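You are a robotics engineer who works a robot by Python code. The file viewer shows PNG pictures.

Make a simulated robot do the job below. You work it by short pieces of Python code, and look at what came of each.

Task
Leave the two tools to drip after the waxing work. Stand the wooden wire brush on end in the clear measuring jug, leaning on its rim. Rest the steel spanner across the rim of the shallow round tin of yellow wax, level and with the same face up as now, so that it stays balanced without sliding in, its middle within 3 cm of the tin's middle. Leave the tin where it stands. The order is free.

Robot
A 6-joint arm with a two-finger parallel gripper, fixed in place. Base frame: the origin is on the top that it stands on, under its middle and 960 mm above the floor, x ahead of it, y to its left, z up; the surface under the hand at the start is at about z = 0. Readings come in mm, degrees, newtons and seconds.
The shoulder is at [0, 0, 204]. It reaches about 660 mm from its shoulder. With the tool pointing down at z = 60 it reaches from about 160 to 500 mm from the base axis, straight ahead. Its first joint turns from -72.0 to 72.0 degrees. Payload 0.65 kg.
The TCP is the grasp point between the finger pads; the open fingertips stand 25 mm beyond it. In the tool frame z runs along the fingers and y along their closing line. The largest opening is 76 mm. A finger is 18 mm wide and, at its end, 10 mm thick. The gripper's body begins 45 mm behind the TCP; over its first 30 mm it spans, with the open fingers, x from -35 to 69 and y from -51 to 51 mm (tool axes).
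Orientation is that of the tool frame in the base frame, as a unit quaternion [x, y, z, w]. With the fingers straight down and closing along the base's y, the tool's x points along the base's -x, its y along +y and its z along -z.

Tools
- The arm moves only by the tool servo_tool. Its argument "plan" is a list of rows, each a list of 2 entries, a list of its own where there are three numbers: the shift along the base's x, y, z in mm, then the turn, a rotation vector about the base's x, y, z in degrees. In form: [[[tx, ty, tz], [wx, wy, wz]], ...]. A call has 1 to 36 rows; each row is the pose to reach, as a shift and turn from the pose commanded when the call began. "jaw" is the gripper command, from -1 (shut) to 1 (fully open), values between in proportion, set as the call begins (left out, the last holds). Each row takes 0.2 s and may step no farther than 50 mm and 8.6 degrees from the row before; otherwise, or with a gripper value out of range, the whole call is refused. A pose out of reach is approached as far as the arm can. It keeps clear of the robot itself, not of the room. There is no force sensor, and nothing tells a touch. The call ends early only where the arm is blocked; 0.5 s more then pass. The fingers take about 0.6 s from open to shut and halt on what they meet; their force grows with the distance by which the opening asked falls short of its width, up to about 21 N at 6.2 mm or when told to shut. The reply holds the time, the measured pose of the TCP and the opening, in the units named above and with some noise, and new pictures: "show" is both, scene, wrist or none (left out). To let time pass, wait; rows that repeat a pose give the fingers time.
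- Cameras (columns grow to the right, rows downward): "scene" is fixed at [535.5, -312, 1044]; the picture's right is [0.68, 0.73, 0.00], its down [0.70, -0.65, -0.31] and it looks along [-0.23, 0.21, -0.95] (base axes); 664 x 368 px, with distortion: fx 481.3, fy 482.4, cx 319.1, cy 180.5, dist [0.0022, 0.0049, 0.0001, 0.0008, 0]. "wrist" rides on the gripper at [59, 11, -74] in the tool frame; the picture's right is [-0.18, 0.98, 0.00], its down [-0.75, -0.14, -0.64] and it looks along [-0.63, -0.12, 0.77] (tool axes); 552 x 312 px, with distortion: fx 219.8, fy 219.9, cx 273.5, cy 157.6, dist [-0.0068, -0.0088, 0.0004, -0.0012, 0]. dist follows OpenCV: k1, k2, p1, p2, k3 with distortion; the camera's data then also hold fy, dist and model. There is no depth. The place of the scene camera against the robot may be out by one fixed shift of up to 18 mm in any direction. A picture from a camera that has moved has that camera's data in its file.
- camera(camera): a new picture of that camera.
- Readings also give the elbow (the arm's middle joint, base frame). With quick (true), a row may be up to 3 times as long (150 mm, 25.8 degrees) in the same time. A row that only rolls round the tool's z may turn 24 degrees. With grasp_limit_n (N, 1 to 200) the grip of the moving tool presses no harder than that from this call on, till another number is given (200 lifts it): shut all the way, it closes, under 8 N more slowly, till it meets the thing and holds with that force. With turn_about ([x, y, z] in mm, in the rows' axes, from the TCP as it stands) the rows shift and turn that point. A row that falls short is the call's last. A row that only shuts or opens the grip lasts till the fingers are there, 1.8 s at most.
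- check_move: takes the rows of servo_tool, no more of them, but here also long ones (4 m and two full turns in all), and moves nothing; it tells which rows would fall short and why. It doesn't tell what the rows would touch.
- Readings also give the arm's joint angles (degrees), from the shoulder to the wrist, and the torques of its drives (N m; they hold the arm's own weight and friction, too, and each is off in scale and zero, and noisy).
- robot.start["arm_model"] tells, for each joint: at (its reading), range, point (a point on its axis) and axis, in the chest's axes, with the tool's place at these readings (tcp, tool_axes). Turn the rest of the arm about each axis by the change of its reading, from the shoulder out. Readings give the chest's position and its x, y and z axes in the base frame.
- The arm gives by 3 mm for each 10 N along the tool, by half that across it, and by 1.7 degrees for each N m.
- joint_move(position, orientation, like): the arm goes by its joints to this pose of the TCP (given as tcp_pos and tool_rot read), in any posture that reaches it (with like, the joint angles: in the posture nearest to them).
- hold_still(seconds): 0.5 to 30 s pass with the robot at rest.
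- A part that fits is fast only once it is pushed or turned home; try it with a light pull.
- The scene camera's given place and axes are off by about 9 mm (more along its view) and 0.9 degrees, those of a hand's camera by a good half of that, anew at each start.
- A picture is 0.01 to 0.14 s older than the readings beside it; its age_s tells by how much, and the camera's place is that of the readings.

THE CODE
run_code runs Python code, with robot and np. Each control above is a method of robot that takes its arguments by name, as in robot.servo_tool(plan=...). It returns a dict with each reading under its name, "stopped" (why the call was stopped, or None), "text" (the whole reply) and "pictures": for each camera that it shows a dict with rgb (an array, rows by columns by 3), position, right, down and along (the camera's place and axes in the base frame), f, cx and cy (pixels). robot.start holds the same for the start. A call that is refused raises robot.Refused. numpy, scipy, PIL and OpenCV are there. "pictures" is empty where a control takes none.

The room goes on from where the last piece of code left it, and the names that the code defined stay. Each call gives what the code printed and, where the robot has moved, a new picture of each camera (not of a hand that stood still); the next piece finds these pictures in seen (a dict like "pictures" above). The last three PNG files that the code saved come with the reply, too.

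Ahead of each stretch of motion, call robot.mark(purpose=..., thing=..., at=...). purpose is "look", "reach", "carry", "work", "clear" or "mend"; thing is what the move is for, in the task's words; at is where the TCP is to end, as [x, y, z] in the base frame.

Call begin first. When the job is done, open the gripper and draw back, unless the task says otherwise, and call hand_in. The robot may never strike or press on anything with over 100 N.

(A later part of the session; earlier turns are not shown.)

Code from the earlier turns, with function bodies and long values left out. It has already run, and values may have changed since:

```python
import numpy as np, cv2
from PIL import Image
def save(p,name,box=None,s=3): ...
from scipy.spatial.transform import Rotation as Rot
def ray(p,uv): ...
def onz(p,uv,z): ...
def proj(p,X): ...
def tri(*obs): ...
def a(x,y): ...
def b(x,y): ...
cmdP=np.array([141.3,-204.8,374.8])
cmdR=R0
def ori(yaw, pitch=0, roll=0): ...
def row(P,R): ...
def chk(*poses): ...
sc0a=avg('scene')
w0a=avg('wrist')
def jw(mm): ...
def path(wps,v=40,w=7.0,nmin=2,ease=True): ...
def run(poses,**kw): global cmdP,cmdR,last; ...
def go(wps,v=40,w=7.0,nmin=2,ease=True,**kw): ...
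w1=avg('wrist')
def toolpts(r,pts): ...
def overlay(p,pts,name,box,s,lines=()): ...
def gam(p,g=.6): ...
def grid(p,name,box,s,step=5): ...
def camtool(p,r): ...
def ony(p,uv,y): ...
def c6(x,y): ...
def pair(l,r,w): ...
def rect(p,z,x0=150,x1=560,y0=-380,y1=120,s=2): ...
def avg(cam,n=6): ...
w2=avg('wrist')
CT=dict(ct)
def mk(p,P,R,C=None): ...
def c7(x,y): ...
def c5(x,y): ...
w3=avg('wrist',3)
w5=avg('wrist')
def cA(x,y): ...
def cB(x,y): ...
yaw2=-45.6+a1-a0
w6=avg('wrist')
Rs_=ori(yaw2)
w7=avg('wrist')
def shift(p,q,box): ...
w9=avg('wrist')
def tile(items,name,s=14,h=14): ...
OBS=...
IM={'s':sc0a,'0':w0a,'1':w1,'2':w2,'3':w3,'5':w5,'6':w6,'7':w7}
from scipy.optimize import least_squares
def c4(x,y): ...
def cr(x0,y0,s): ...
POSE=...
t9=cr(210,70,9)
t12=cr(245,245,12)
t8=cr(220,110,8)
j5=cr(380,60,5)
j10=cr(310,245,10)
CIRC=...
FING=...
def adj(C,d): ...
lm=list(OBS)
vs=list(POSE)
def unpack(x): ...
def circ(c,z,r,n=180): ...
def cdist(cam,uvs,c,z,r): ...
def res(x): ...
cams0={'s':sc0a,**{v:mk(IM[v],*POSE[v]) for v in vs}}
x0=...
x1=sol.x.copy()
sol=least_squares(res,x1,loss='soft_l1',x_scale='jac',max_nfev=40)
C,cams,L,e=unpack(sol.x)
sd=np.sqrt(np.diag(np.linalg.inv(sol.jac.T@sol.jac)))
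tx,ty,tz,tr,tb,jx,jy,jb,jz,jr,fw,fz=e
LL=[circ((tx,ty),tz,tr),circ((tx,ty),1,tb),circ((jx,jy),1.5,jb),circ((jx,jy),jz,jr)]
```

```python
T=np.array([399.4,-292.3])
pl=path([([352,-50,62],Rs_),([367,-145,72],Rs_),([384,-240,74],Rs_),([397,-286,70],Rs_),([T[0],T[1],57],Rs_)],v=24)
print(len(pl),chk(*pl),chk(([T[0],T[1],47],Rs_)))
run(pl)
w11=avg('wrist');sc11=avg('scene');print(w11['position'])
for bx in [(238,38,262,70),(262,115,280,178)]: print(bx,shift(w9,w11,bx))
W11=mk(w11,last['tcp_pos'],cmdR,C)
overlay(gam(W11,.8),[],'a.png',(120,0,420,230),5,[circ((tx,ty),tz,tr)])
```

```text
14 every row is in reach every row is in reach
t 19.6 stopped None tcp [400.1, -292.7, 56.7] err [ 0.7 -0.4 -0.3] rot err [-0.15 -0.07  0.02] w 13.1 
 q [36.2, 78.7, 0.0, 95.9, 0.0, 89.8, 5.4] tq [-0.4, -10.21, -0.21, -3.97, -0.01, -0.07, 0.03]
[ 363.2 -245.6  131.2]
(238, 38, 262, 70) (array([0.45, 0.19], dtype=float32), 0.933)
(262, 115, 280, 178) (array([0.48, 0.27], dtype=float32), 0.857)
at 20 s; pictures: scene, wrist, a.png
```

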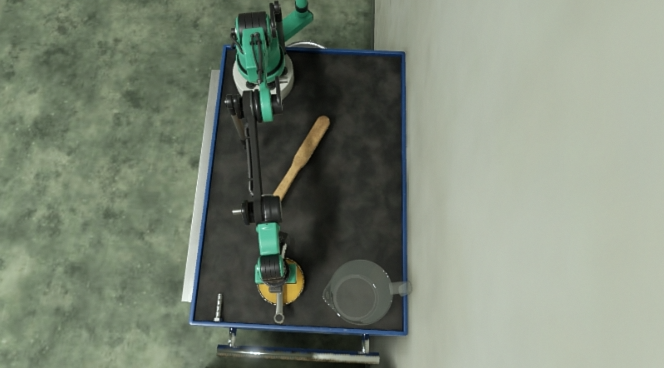

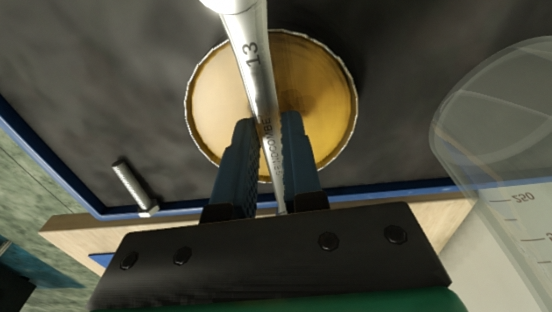

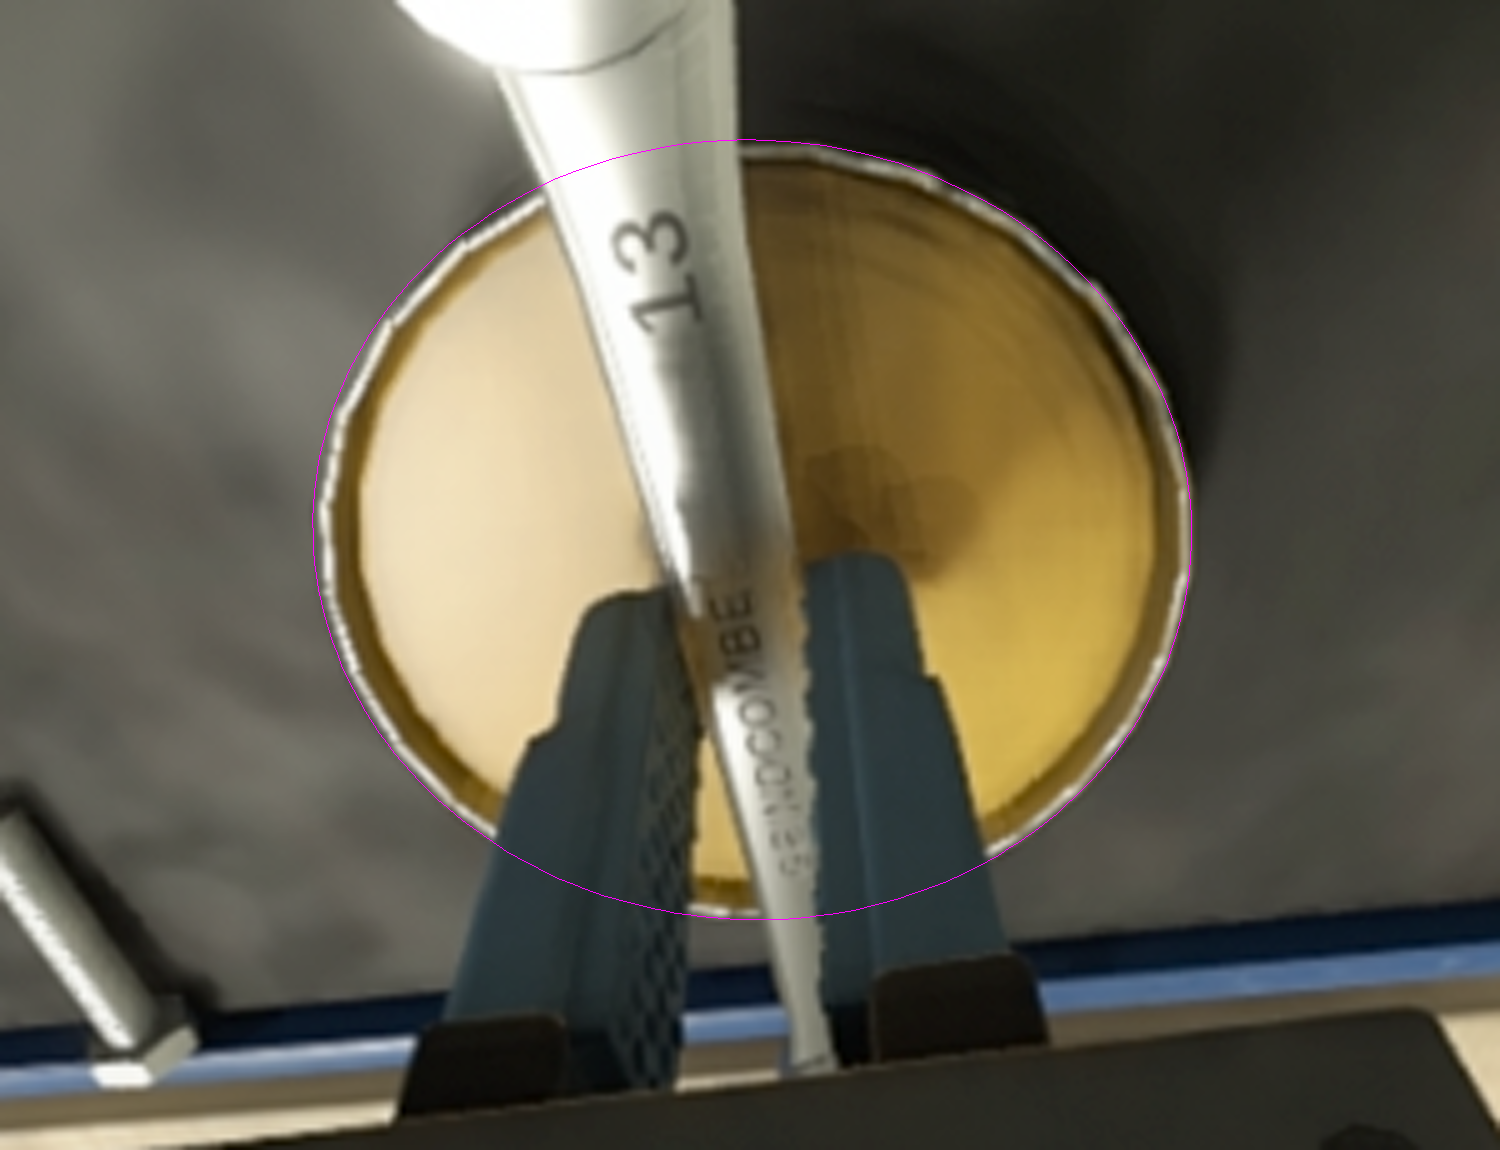

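```python
q5=cr(120,0,5)
pts11=[q5(*q) for q in[(760,151),(825,155),(930,180),(1020,228),(1090,292),(1160,398),(1184,500),(1183,580),(1160,662),(1120,735),(1070,795),(1005,847),(715,911),(455,803),(395,740),(350,650),(324,545),(340,425),(392,322),(467,245),(535,203)]]
CIRC['tin']+=[('11',u) for u in pts11];IM['11']=w11;POSE['11']=([400.0,-292.8,57.0],Rs_)
xo=sol.x.copy();nv=len(vs);vs=list(POSE)
x1=np.r_[xo[:12+6*nv],np.zeros(6),xo[12+6*nv:]]
sol=least_squares(res,x1,loss='soft_l1',x_scale='jac',max_nfev=30)
C,cams,L,e=unpack(sol.x);sd=np.sqrt(np.diag(np.linalg.inv(sol.jac.T@sol.jac)))
print(sol.cost,len(sol.fun),sol.x[:12].round(2),cams['11']['P']);print(e.round(1),sd[-12:].round(1))
tx,ty,tz,tr,tb,jx,jy,jb,jz,jr,fw,fz=e
print('tin in tool',Rs_.inv().apply(np.array([tx,ty,tz])-cams['11']['P']))
print('head edge',Rs_.inv().apply(onz(cams['11'],q5(600,66),57-20)-cams['11']['P']))
```

```text
56.42054012925865 247 [ 3.69  3.07 -3.25 -0.1  -0.22  0.05  2.2   1.2  13.48 -0.06 -0.29  0.49] [ 399.66668428 -292.57895575   57.54977968]
[ 403.  -295.5   23.4   49.2   49.3  534.2 -200.1   50.3  142.8   59.8
    7.5   24.6] [0.7 0.7 1.1 0.3 0.7 1.2 0.9 0.9 0.9 0.5 0.4 0.7]
tin in tool [-4.42177398e+00 -1.32551121e-02  3.41642407e+01]
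head edge [53.61827321 -0.52752642 20.54977968]
at 20 s; pictures: none, as the robot has not moved
```

```python
go([([T[0],T[1],47.8],Rs_)],v=4,nmin=3,ease=False)
w12=avg('wrist');print(w12['position'])
for bx in [(240,40,260,68),(262,115,280,178),(205,0,262,18)]: print(bx,shift(w11,w12,bx))
save(gam(w12,.8),'a.png',(120,0,420,230),5)
```

```text
t 20.4 stopped None tcp [400.5, -291.9, 48.4] err [1.1 0.4 0.6] rot err [-0.25 -0.03  0.02] w 13.2 
 q [36.1, 79.8, 0.0, 97.1, 0.0, 89.9, 5.5] tq [0.64, -9.22, -0.13, -3.53, -0.08, 0.03, -0.05]
[ 363.6 -244.6  122.1]
(240, 40, 260, 68) (array([-0.08,  0.32], dtype=float32), 0.986)
(262, 115, 280, 178) (array([0.09, 0.02], dtype=float32), 0.962)
(205, 0, 262, 18) (array([-0.42,  0.06], dtype=float32), 0.981)
at 20 s; pictures: scene, wrist, a.png
```

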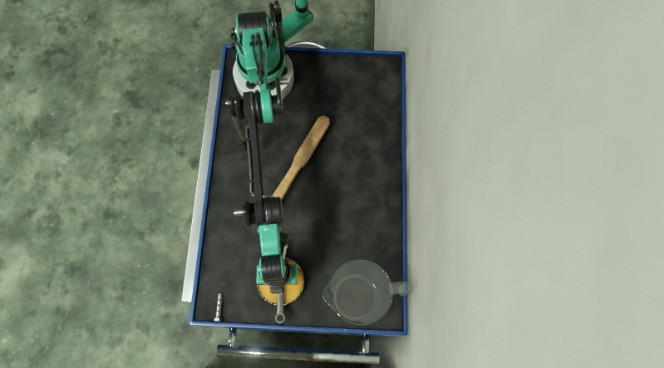

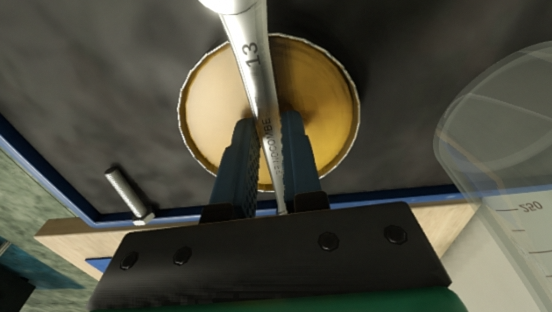

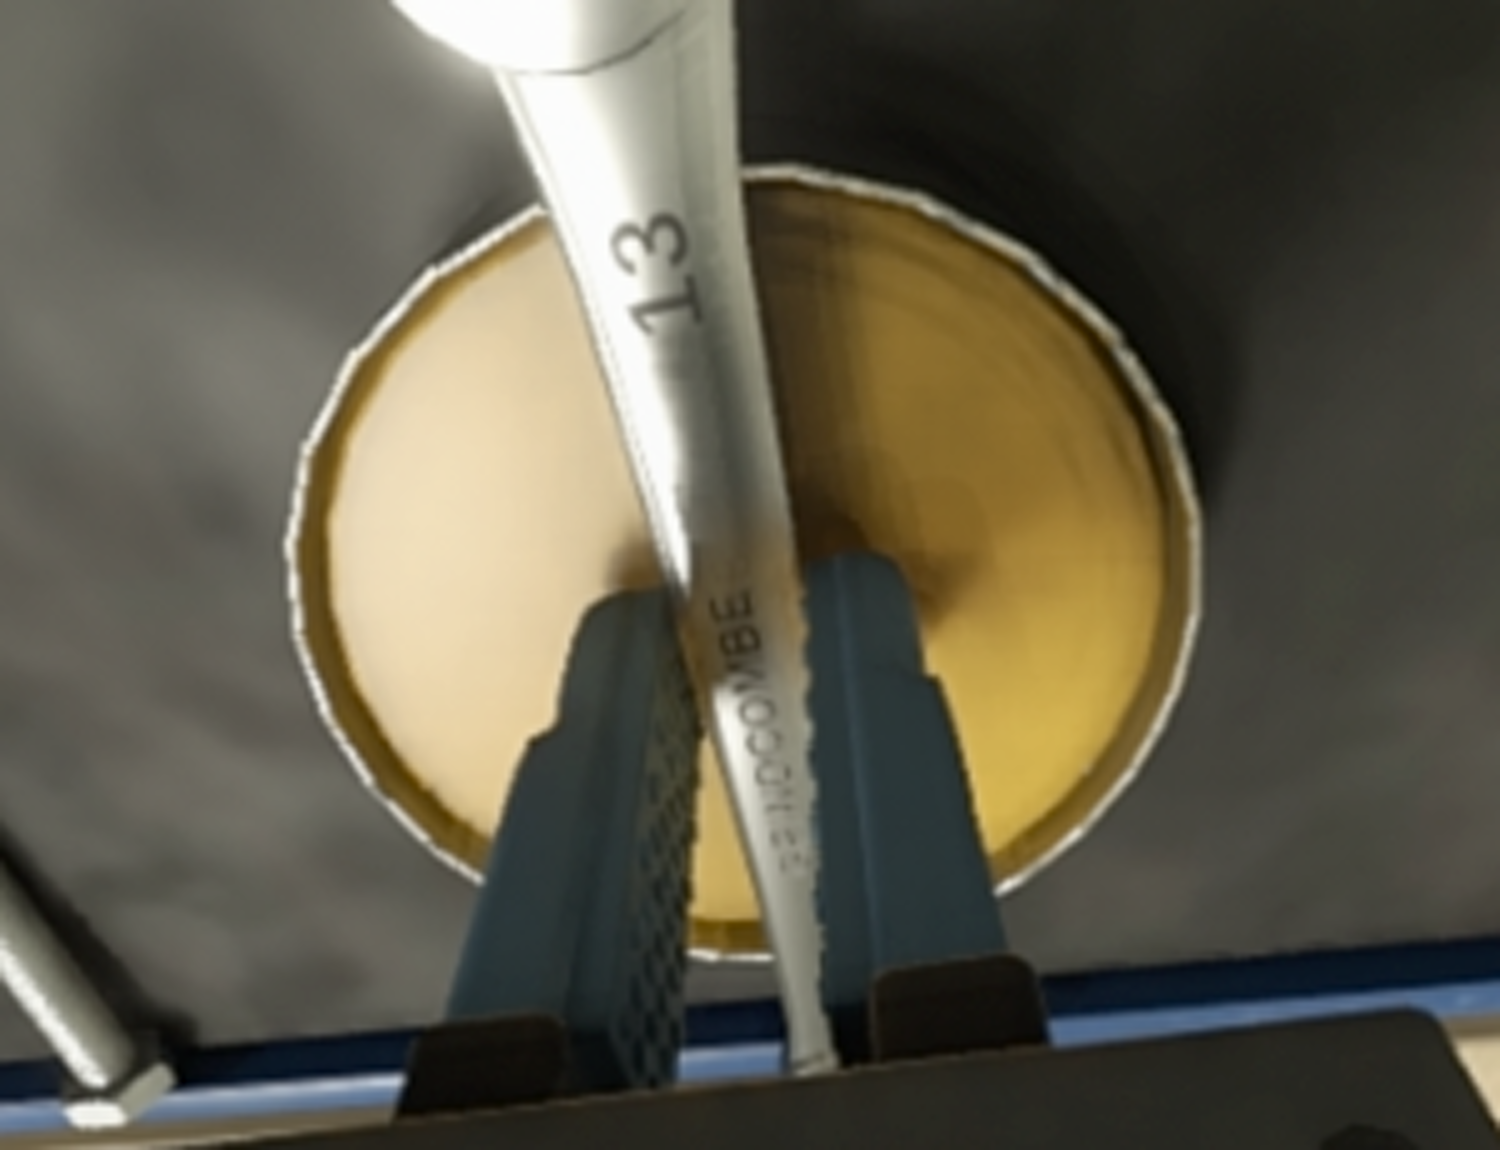

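```python
robot.mark(purpose='clear',thing='steel spanner',at=[390,-285,100])
run([(cmdP,cmdR)],jaw=jw(46))
w13=avg('wrist')
for bx in [(240,40,260,68),(205,0,262,18)]: print(bx,shift(w12,w13,bx))
save(gam(w13,.8),'a.png',(120,0,420,230),4)
save(gam(w1,.6),'b.png',(0,0,140,230),6)
save(gam(w6,.6),'c.png',(0,0,120,270),5)
```

```text
t 21.2 stopped None tcp [400.5, -292.3, 48.7] err [1.1 0.  0.9] rot err [-0.15 -0.07  0.02] w 46.2 
 q [36.1, 79.9, 0.0, 97.3, 0.1, 89.9, 5.5] tq [-0.25, -9.69, -0.16, -4.03, 0.01, -0.03, 0.0]
(240, 40, 260, 68) (array([-0.17,  0.84], dtype=float32), 0.944)
(205, 0, 262, 18) (array([0.96, 0.24], dtype=float32), 0.953)
at 21 s; pictures: scene, wrist, a.png, b.png, c.png
```

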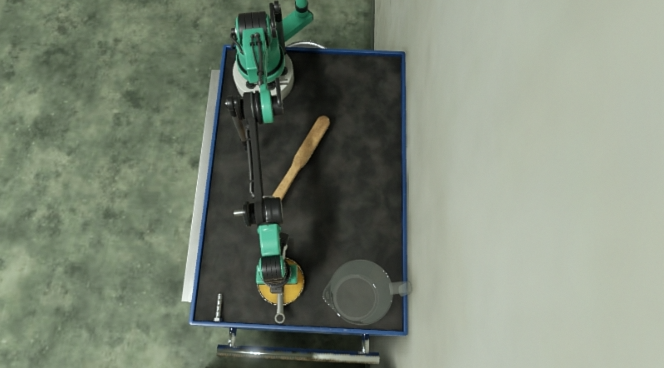

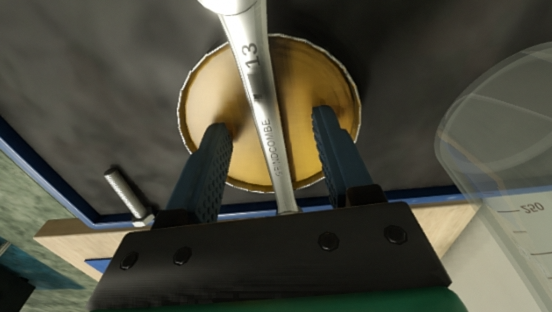

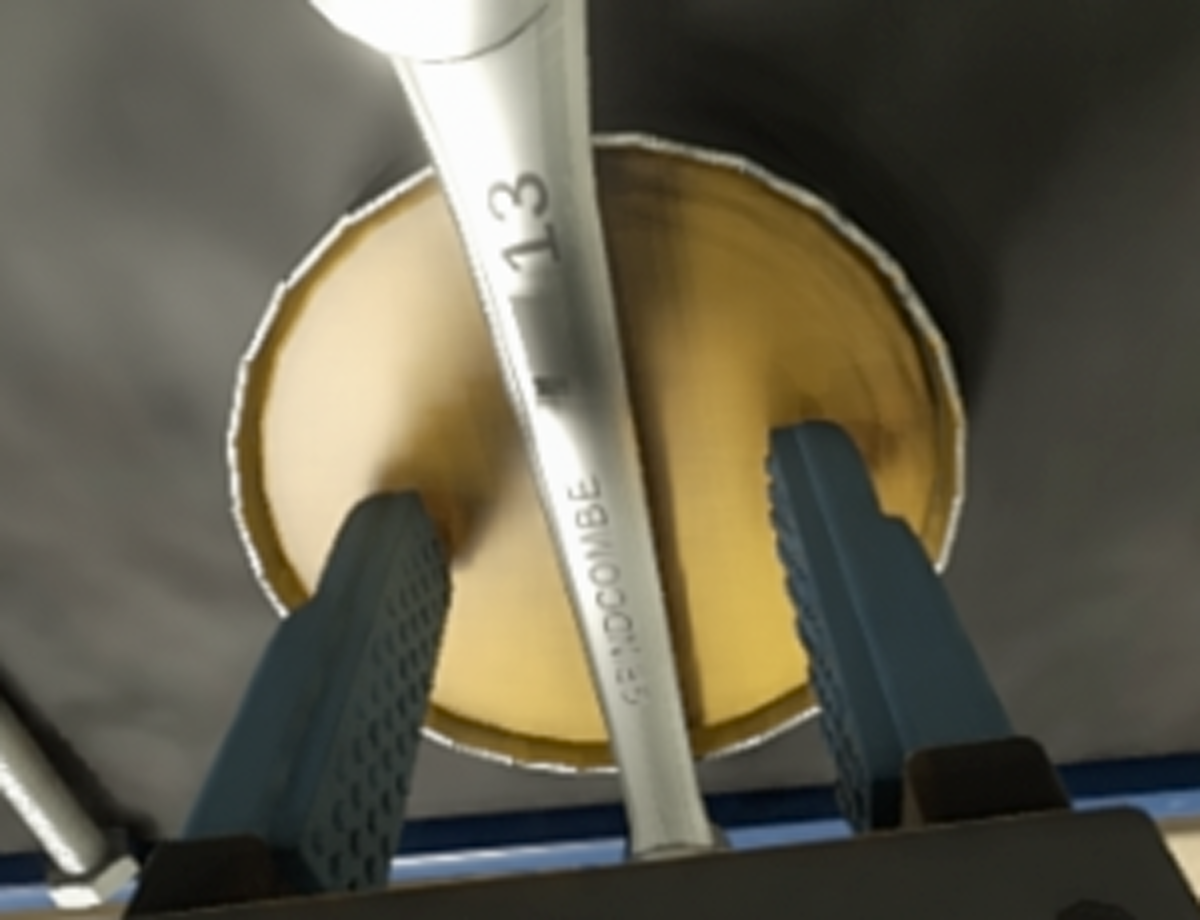

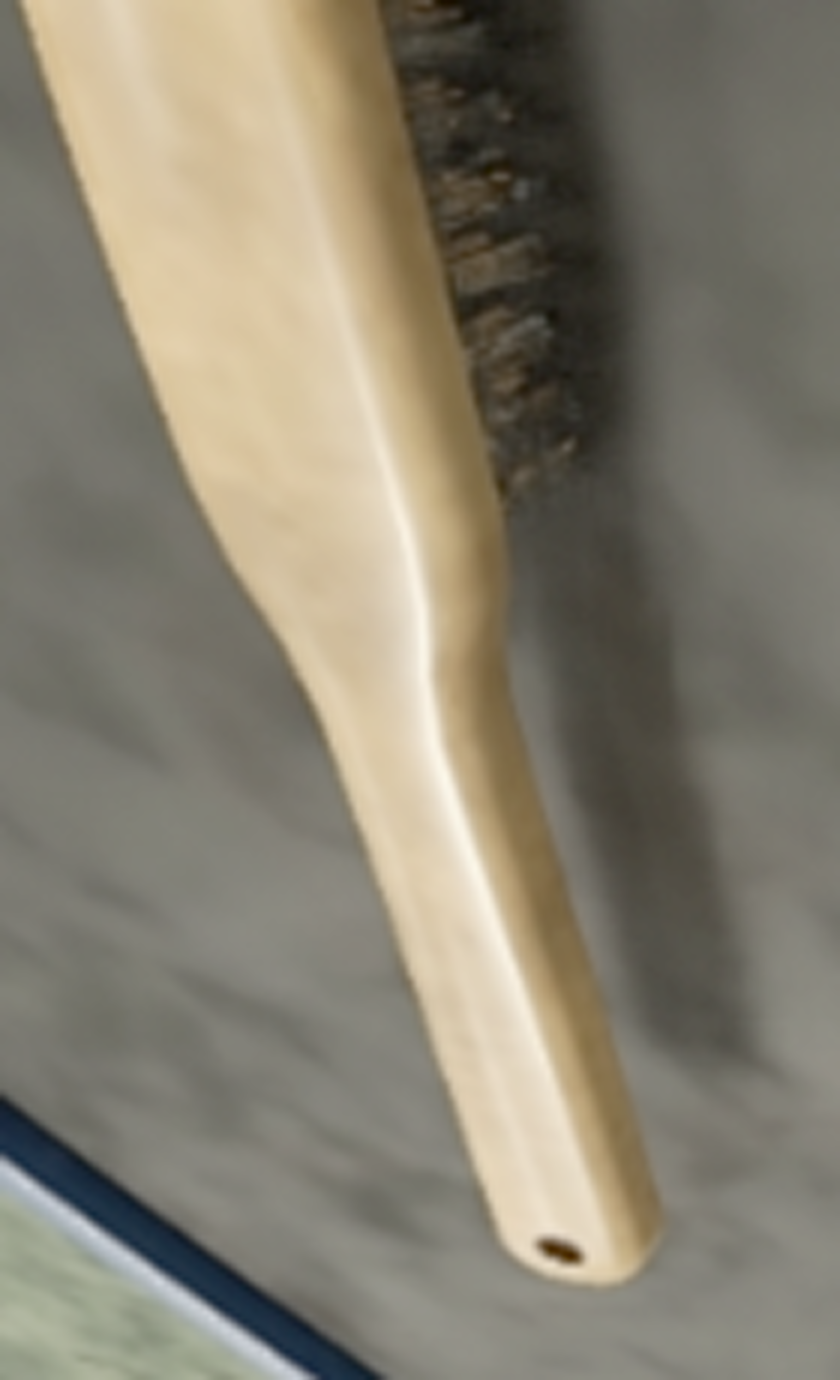

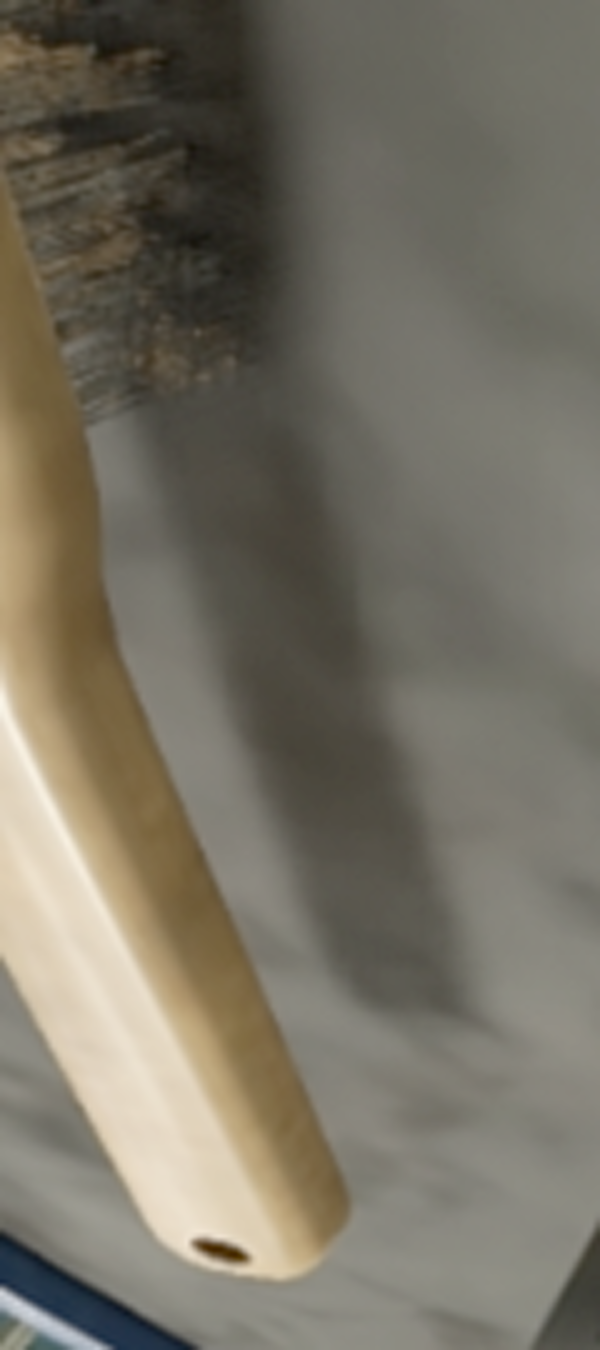

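```python
s_=cams['s'];c8=cr(260,10,8)
print('tip',tri((s_,a(626,346)),(cams['0'],c8(1247,133))))
for z in(34,38):
    print(z,'tip',onz(s_,a(626,346),z).round(1),onz(cams['0'],c8(1247,133),z).round(1),'end',onz(s_,a(386,738),z).round(1),onz(cams['0'],c8(126,728),z).round(1))
He=onz(s_,a(386,738),34);Ht=onz(s_,a(626,346),34);u=(Ht-He)/np.linalg.norm(Ht-He);Lb=np.linalg.norm(Ht-He);print(Lb,u,np.degrees(np.arctan2(u[1],u[0])))
vv=np.cross([0,0,1],u)
def rectb(p,z,s=4):
    aa,bb=np.meshgrid(np.arange(-15,285,1/s),np.arange(-30,30,1/s))
    P=Ht*[1,1,0]+[0,0,z]-aa.reshape(-1,1)*u+bb.reshape(-1,1)*vv
    uv=proj(p,P).astype(np.float32).reshape(aa.shape+(2,));im=cv2.remap(gam(p,.7)['rgb'],uv[...,0],uv[...,1],cv2.INTER_CUBIC)
    for k in range(0,281,20):
        cv2.line(im,((k+15)*s,0),((k+15)*s,12),(255,0,0),1);cv2.putText(im,str(k),((k+15)*s,25),0,.4,(255,255,0))
    cv2.line(im,(0,30*s),(im.shape[1],30*s),(255,0,255),1)
    return im
Image.fromarray(np.vstack([rectb(s_,34),rectb(cams['0'],34),rectb(cams['1'],38),rectb(cams['1'],0)])).save('a.png')
def rects(p,off,s=4):
    aa,bb=np.meshgrid(np.arange(-15,285,1/s),np.arange(50,-10,-1/s))
    P=Ht*[1,1,0]-aa.reshape(-1,1)*u+off*vv+bb.reshape(-1,1)*np.array([0,0,1])
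    uv=proj(p,P).astype(np.float32).reshape(aa.shape+(2,));im=cv2.remap(gam(p,.6)['rgb'],uv[...,0],uv[...,1],cv2.INTER_CUBIC)
    for k in range(0,281,20):
        cv2.line(im,((k+15)*s,0),((k+15)*s,12),(255,0,0),1);cv2.putText(im,str(k),((k+15)*s,25),0,.4,(255,255,0))
    for z in(0,10,20,30,40): cv2.line(im,(0,(50-z)*s),(im.shape[1],(50-z)*s),(255,0,255),1)
    return im
Image.fromarray(np.vstack([rects(cams[k],o) for k,o in(('1',-14),('6',-10),('7',-10),('2',-10))])).save('b.png')
```

```text
tip (array([189.4,  34.9,  22.5]), [0.2, 0.2])
34 tip [193.2  31.2  34. ] [186.5  28.7  34. ] end [ 276.6 -224.5   34. ] [ 276.1 -224.9   34. ]
38 tip [194.6  29.9  38. ] [185.4  26.6  38. ] end [ 277.6 -224.9   38. ] [ 274.2 -224.5   38. ]
269.0158268900742 [-0.30989162  0.95077189  0.        ] 108.05269930552524
at 21 s; pictures: a.png, b.png
```

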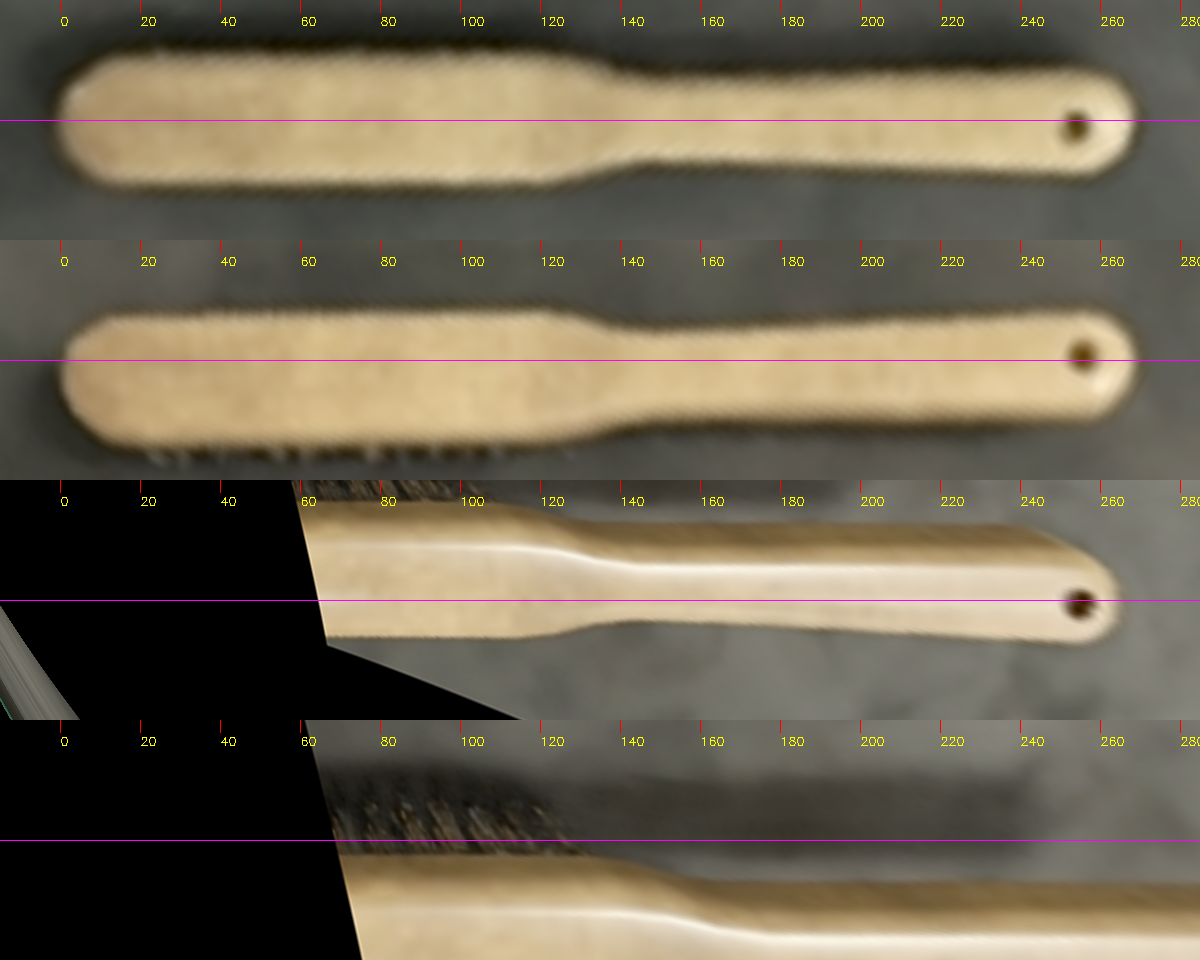

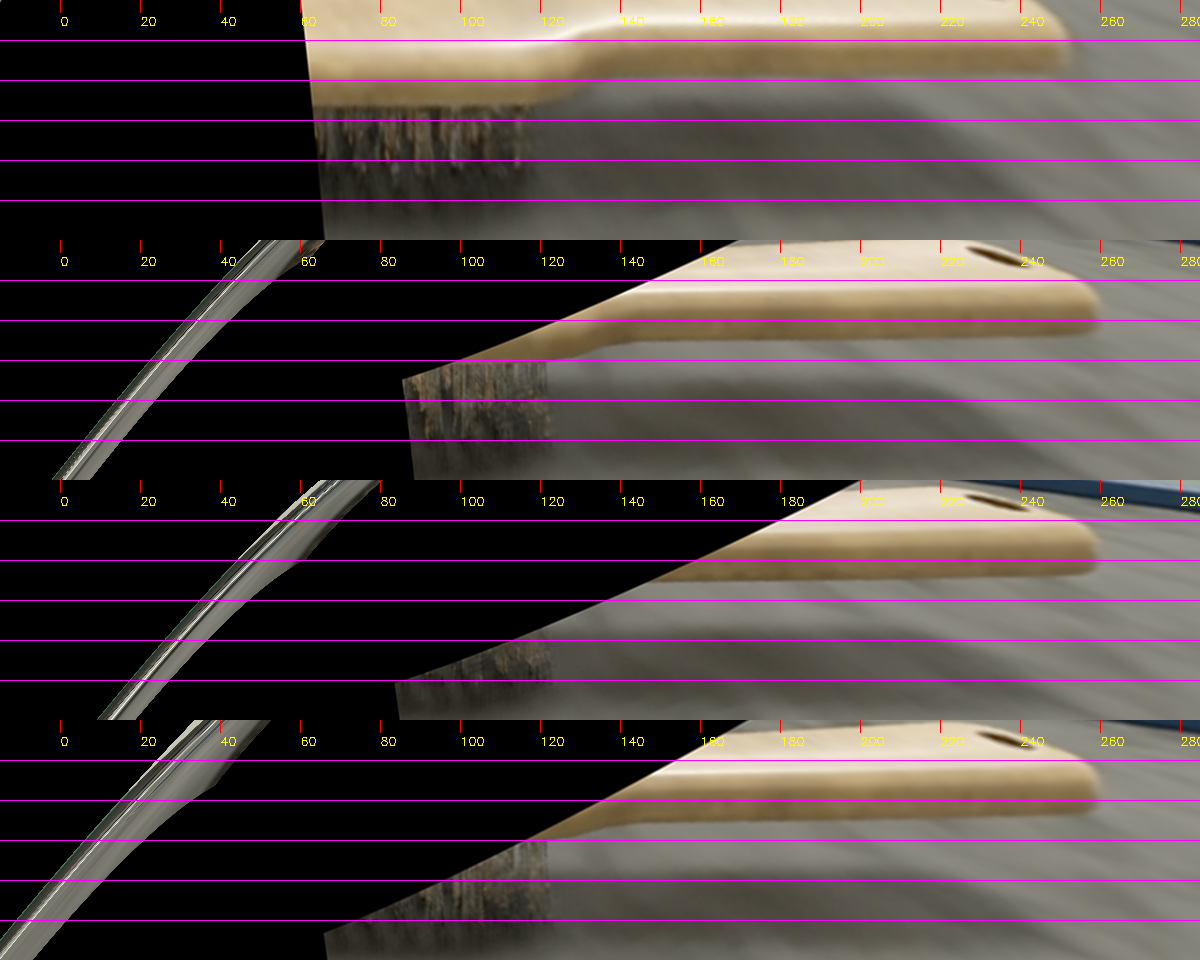

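```python
Ht=np.array([190.2,32.3,0]);He=np.array([276.5,-224.5,0]);u=(Ht-He)/np.linalg.norm(Ht-He);vv=np.cross([0,0,1],u)
hd=np.degrees(np.arctan2(-u[1],-u[0]));PHI=25;SG=192
Gb=Ht-SG*u+[0,0,35];Rb=ori(hd,-PHI);print(hd,Gb,Rb.apply([0,0,1]))
# brush points in (s, lateral, height)
def brushpts():
    P=[]
    for s in np.arange(0,270,3):
        w=np.interp(s,[0,2,6,14,120,143,255,263,269],[3,7,11.5,16,16,10.5,13,10,3])
        for l in(-w,0,w):
            for z in(23.5,37.5): P.append([s,l,z])
    for s in np.arange(15,124,3):
        for l in(-14,0,14):
            for z in(0,10): P.append([s,l,z])
    return np.array(P)
BP=brushpts()
def bworld(B): B=np.atleast_2d(B);return Ht-B[:,:1]*u+B[:,1:2]*vv+B[:,2:3]*np.array([0,0,1])
def btool(B): return Rb.inv().apply(bworld(B)-Gb)
BT=btool(BP);TIPt=btool([0,0,30.5])[0]
HJ=-45;fj=np.array([np.cos(np.radians(HJ)),np.sin(np.radians(HJ)),0]);J=np.array([jx,jy,0])
def jpose(r,z,lean,lat=0):
    R=ori(HJ,90-PHI+lean);return J+r*fj+lat*np.cross([0,0,1],fj)+[0,0,z]-R.apply(TIPt),R
def clear(P,R):
    X=P+R.apply(BT);rr=np.linalg.norm(X[:,:2]-J[:2],axis=1);f=(X-J)@fj
    Rin=np.interp(X[:,2],[0,143],[47.8,57.8]);d=np.where(X[:,2]<143,Rin-rr,np.hypot(np.maximum(0,np.abs(rr-59)-1.2),X[:,2]-143))
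    return dict(near=d[f<0].min().round(1),far=d[f>0].min().round(1) if (f>0).any() else None,floor=(X[:,2].min()-3).round(1))
for r,z,l in[(-5,170,22),(5,110,24),(14,60,26),(22,25,28),(26,7,28),(27,7,28.5),(29,7,30)]:
    P,R=jpose(r,z,l);print(r,z,l,P.round(1),clear(P,R))
def ik(P,R):
    Wc=np.array(P)-166*R.apply([0,0,1]);az=np.arctan2(Wc[1],Wc[0]);z=Rot.from_euler('z',-az).apply(R.apply([0,0,1]))
    return np.round([-np.degrees(az),np.hypot(*Wc[:2]),Wc[2],np.degrees(np.arctan2(z[1],-z[2])),np.degrees(np.arccos(z[0]))])
pre=Gb-50*Rb.apply([0,0,1])
seq=[([396,-289,85],Rs_),(pre,Rb),(Gb,Rb),(Gb+[0,0,40],Rb),([300,-135,200],ori(-62,15)),([390,-120,320],ori(-52,60)),jpose(-5,170,22),jpose(14,60,26),jpose(27,7,28.5)]
for q in seq: print(ik(*q))
print(chk(*seq))
```

```text
-71.42460423417283 [ 251.36203863 -149.697816     35.        ] [-0.13462601  0.40060209 -0.90630779]
-5 170 22 [ 476.9 -142.7  346.3] {'near': np.float64(49.9), 'far': np.float64(59.3), 'floor': np.float64(164.4)}
5 110 24 [ 479.6 -145.5  283.6] {'near': np.float64(32.3), 'far': np.float64(27.1), 'floor': np.float64(104.2)}
14 60 26 [ 481.7 -147.6  230.6] {'near': np.float64(18.3), 'far': np.float64(16.3), 'floor': np.float64(53.9)}
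22 25 28 [ 483.2 -149.1  192.4] {'near': np.float64(7.0), 'far': np.float64(7.3), 'floor': np.float64(18.7)}
26 7 28 [ 486.1 -151.9  174.4] {'near': np.float64(2.2), 'far': np.float64(2.2), 'floor': np.float64(0.7)}
27 7 28.5 [ 485.7 -151.6  173.6] {'near': np.float64(1.8), 'far': np.float64(1.5), 'floor': np.float64(0.7)}
29 7 30 [ 484.1 -149.9  171. ] {'near': np.float64(0.1), 'far': np.float64(0.3), 'floor': np.float64(0.5)}
[ 36. 490. 251.   0.  90.]
[ 40. 367. 231.  14. 111.]
[ 38. 349. 185.  14. 111.]
[ 38. 349. 225.  14. 111.]
[ 19. 296. 360. -10.  79.]
[  1. 302. 403. -53.  57.]
[  4. 361. 355. -85.  41.]
[  5. 366. 228. -92.  40.]
[  5. 370. 163. -95.  40.]
every row is in reach
at 21 s; pictures: scene, wrist
```

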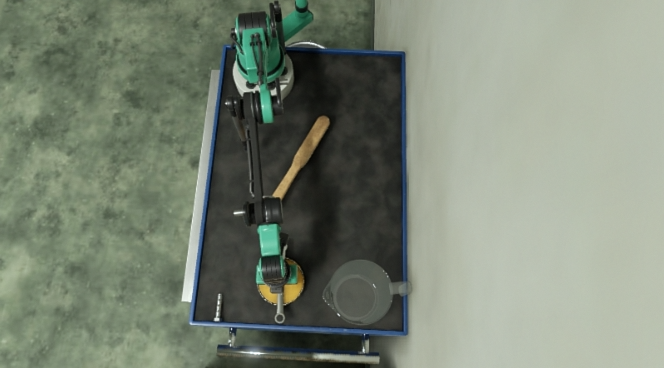

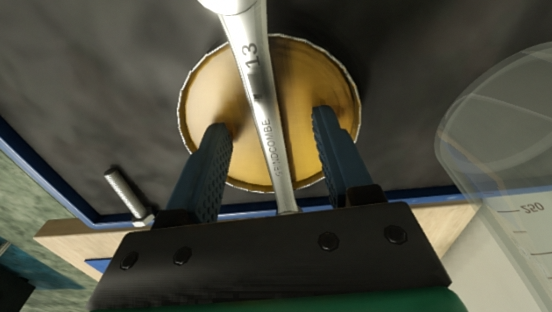

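```python
robot.mark(purpose='reach',thing='wooden wire brush',at=[float(x) for x in Gb])
pl=path([([398,-291,72],Rs_),([375,-272,100],ori(yaw2-4,-3)),([295,-200,104],ori(hd+7,-20)),(pre,Rb)],v=32,w=6)
print(len(pl),chk(*pl))
run(pl,jaw=jw(46))
w14=avg('wrist');sc14=avg('scene');W14=mk(w14,last['tcp_pos'],Rot.from_quat(last['tool_rot']),C)
ol=lambda z:bworld([[s,sg*np.interp(s,[0,2,6,14,120,143,255,263,269],[3,7,11.5,16,16,10.5,13,10,3]),z] for sg,ss in((1,range(130,270,3)),(-1,range(268,129,-3))) for s in ss])
overlay(gam(W14,.8),bworld([[SG,0,38]]),'a.png',(120,0,420,230),5,[ol(33)])
save(sc14,'b.png',(240,225,330,335),9)
```

```text
10 every row is in reach
t 23.6 stopped None tcp [258.6, -169.3, 79.7] err [ 0.5  0.4 -0.6] rot err [-0.2   0.17  0.06] w 46.2 
 q [40.0, 36.4, 0.0, 132.2, 13.4, 111.0, 34.0] tq [-0.54, -6.3, -0.2, -3.37, 0.07, 0.26, -0.03]
at 24 s; pictures: scene, wrist, a.png, b.png
```

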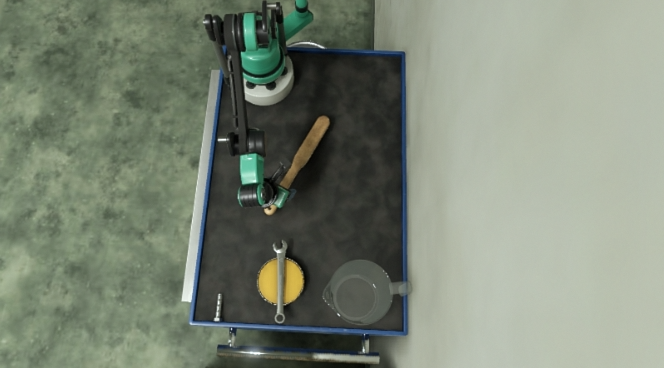

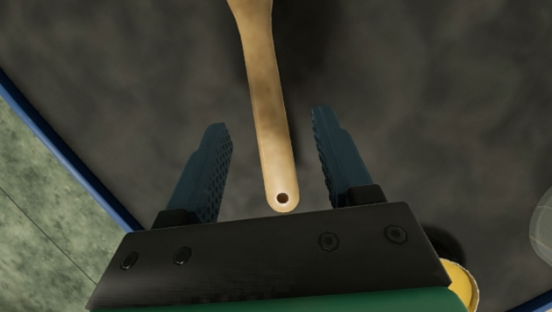

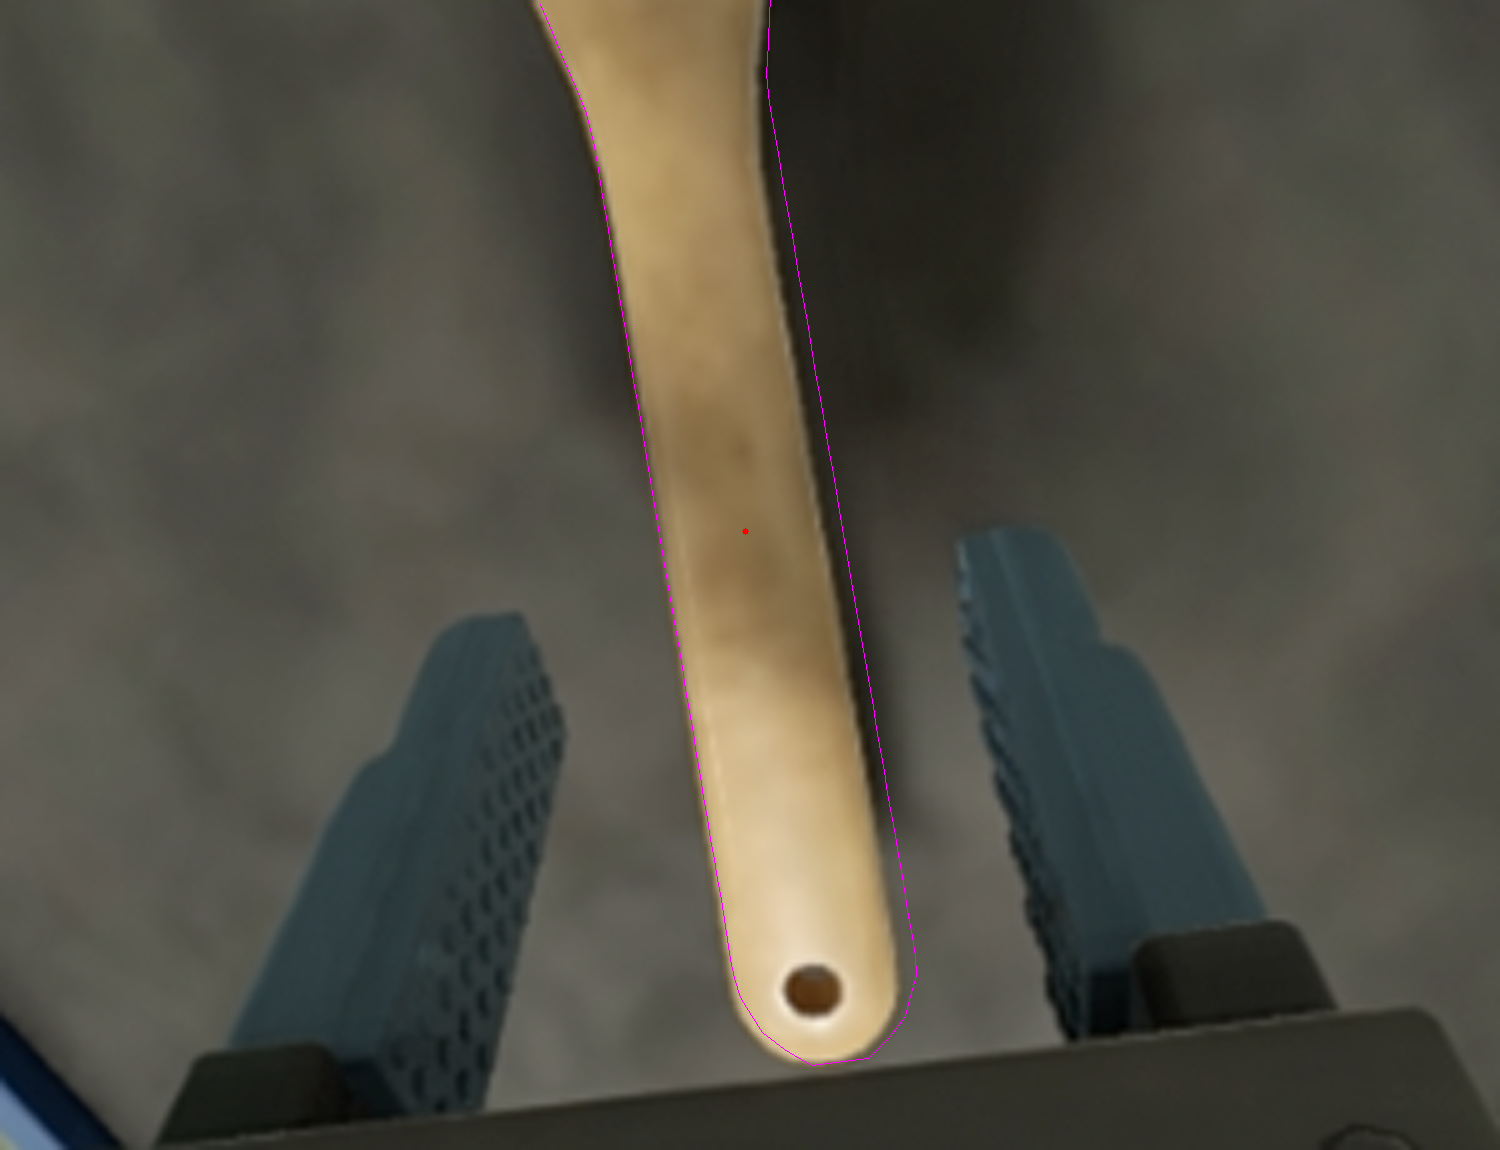

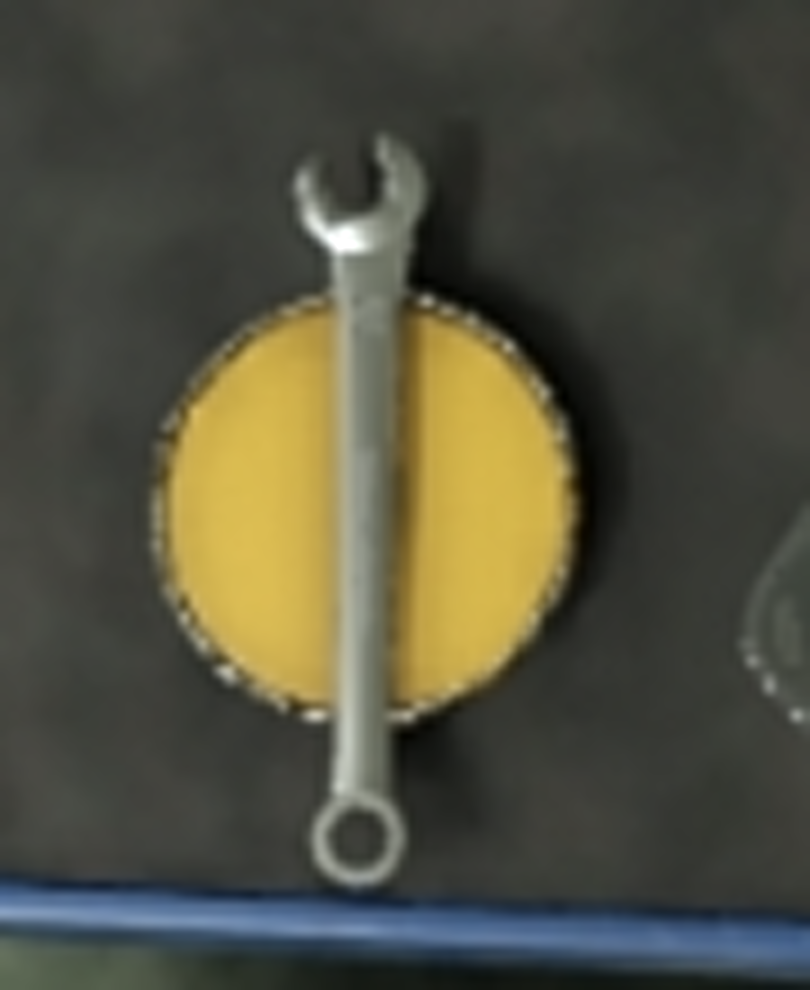

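```python
dy=Rb.apply([0,-1.2,0]);Gb=Gb+dy;Ht=Ht+dy;BT=btool(BP);TIPt=btool([0,0,30.5])[0]
go([(Gb,Rb)],v=18,nmin=4,ease=False)
run([(cmdP,cmdR)],jaw=-1,grasp_limit_n=200)
w15=avg('wrist');W15=mk(w15,last['tcp_pos'],Rot.from_quat(last['tool_rot']),C)
overlay(gam(W15,.8),bworld([[SG,0,38]]),'a.png',(120,0,420,230),5,[ol(33)])
```

```text
t 24.9 stopped None tcp [250.6, -150.7, 34.9] err [ 0.4 -0.6 -0.1] rot err [-0.22  0.29  0.25] w 46.2 
 q [38.3, 42.6, 0.0, 145.5, 13.9, 110.7, 35.6] tq [-0.52, -6.15, -0.15, -2.45, 0.18, 0.1, 0.04]
t 25.6 stopped None tcp [250.6, -150.7, 34.8] err [ 0.4 -0.6 -0.2] rot err [-0.22  0.29  0.25] w 20.2 
 q [38.3, 42.6, 0.0, 145.5, 13.9, 110.7, 35.6] tq [-0.08, -6.36, -0.22, -2.51, 0.12, 0.2, -0.02]
at 26 s; pictures: scene, wrist, a.png
```

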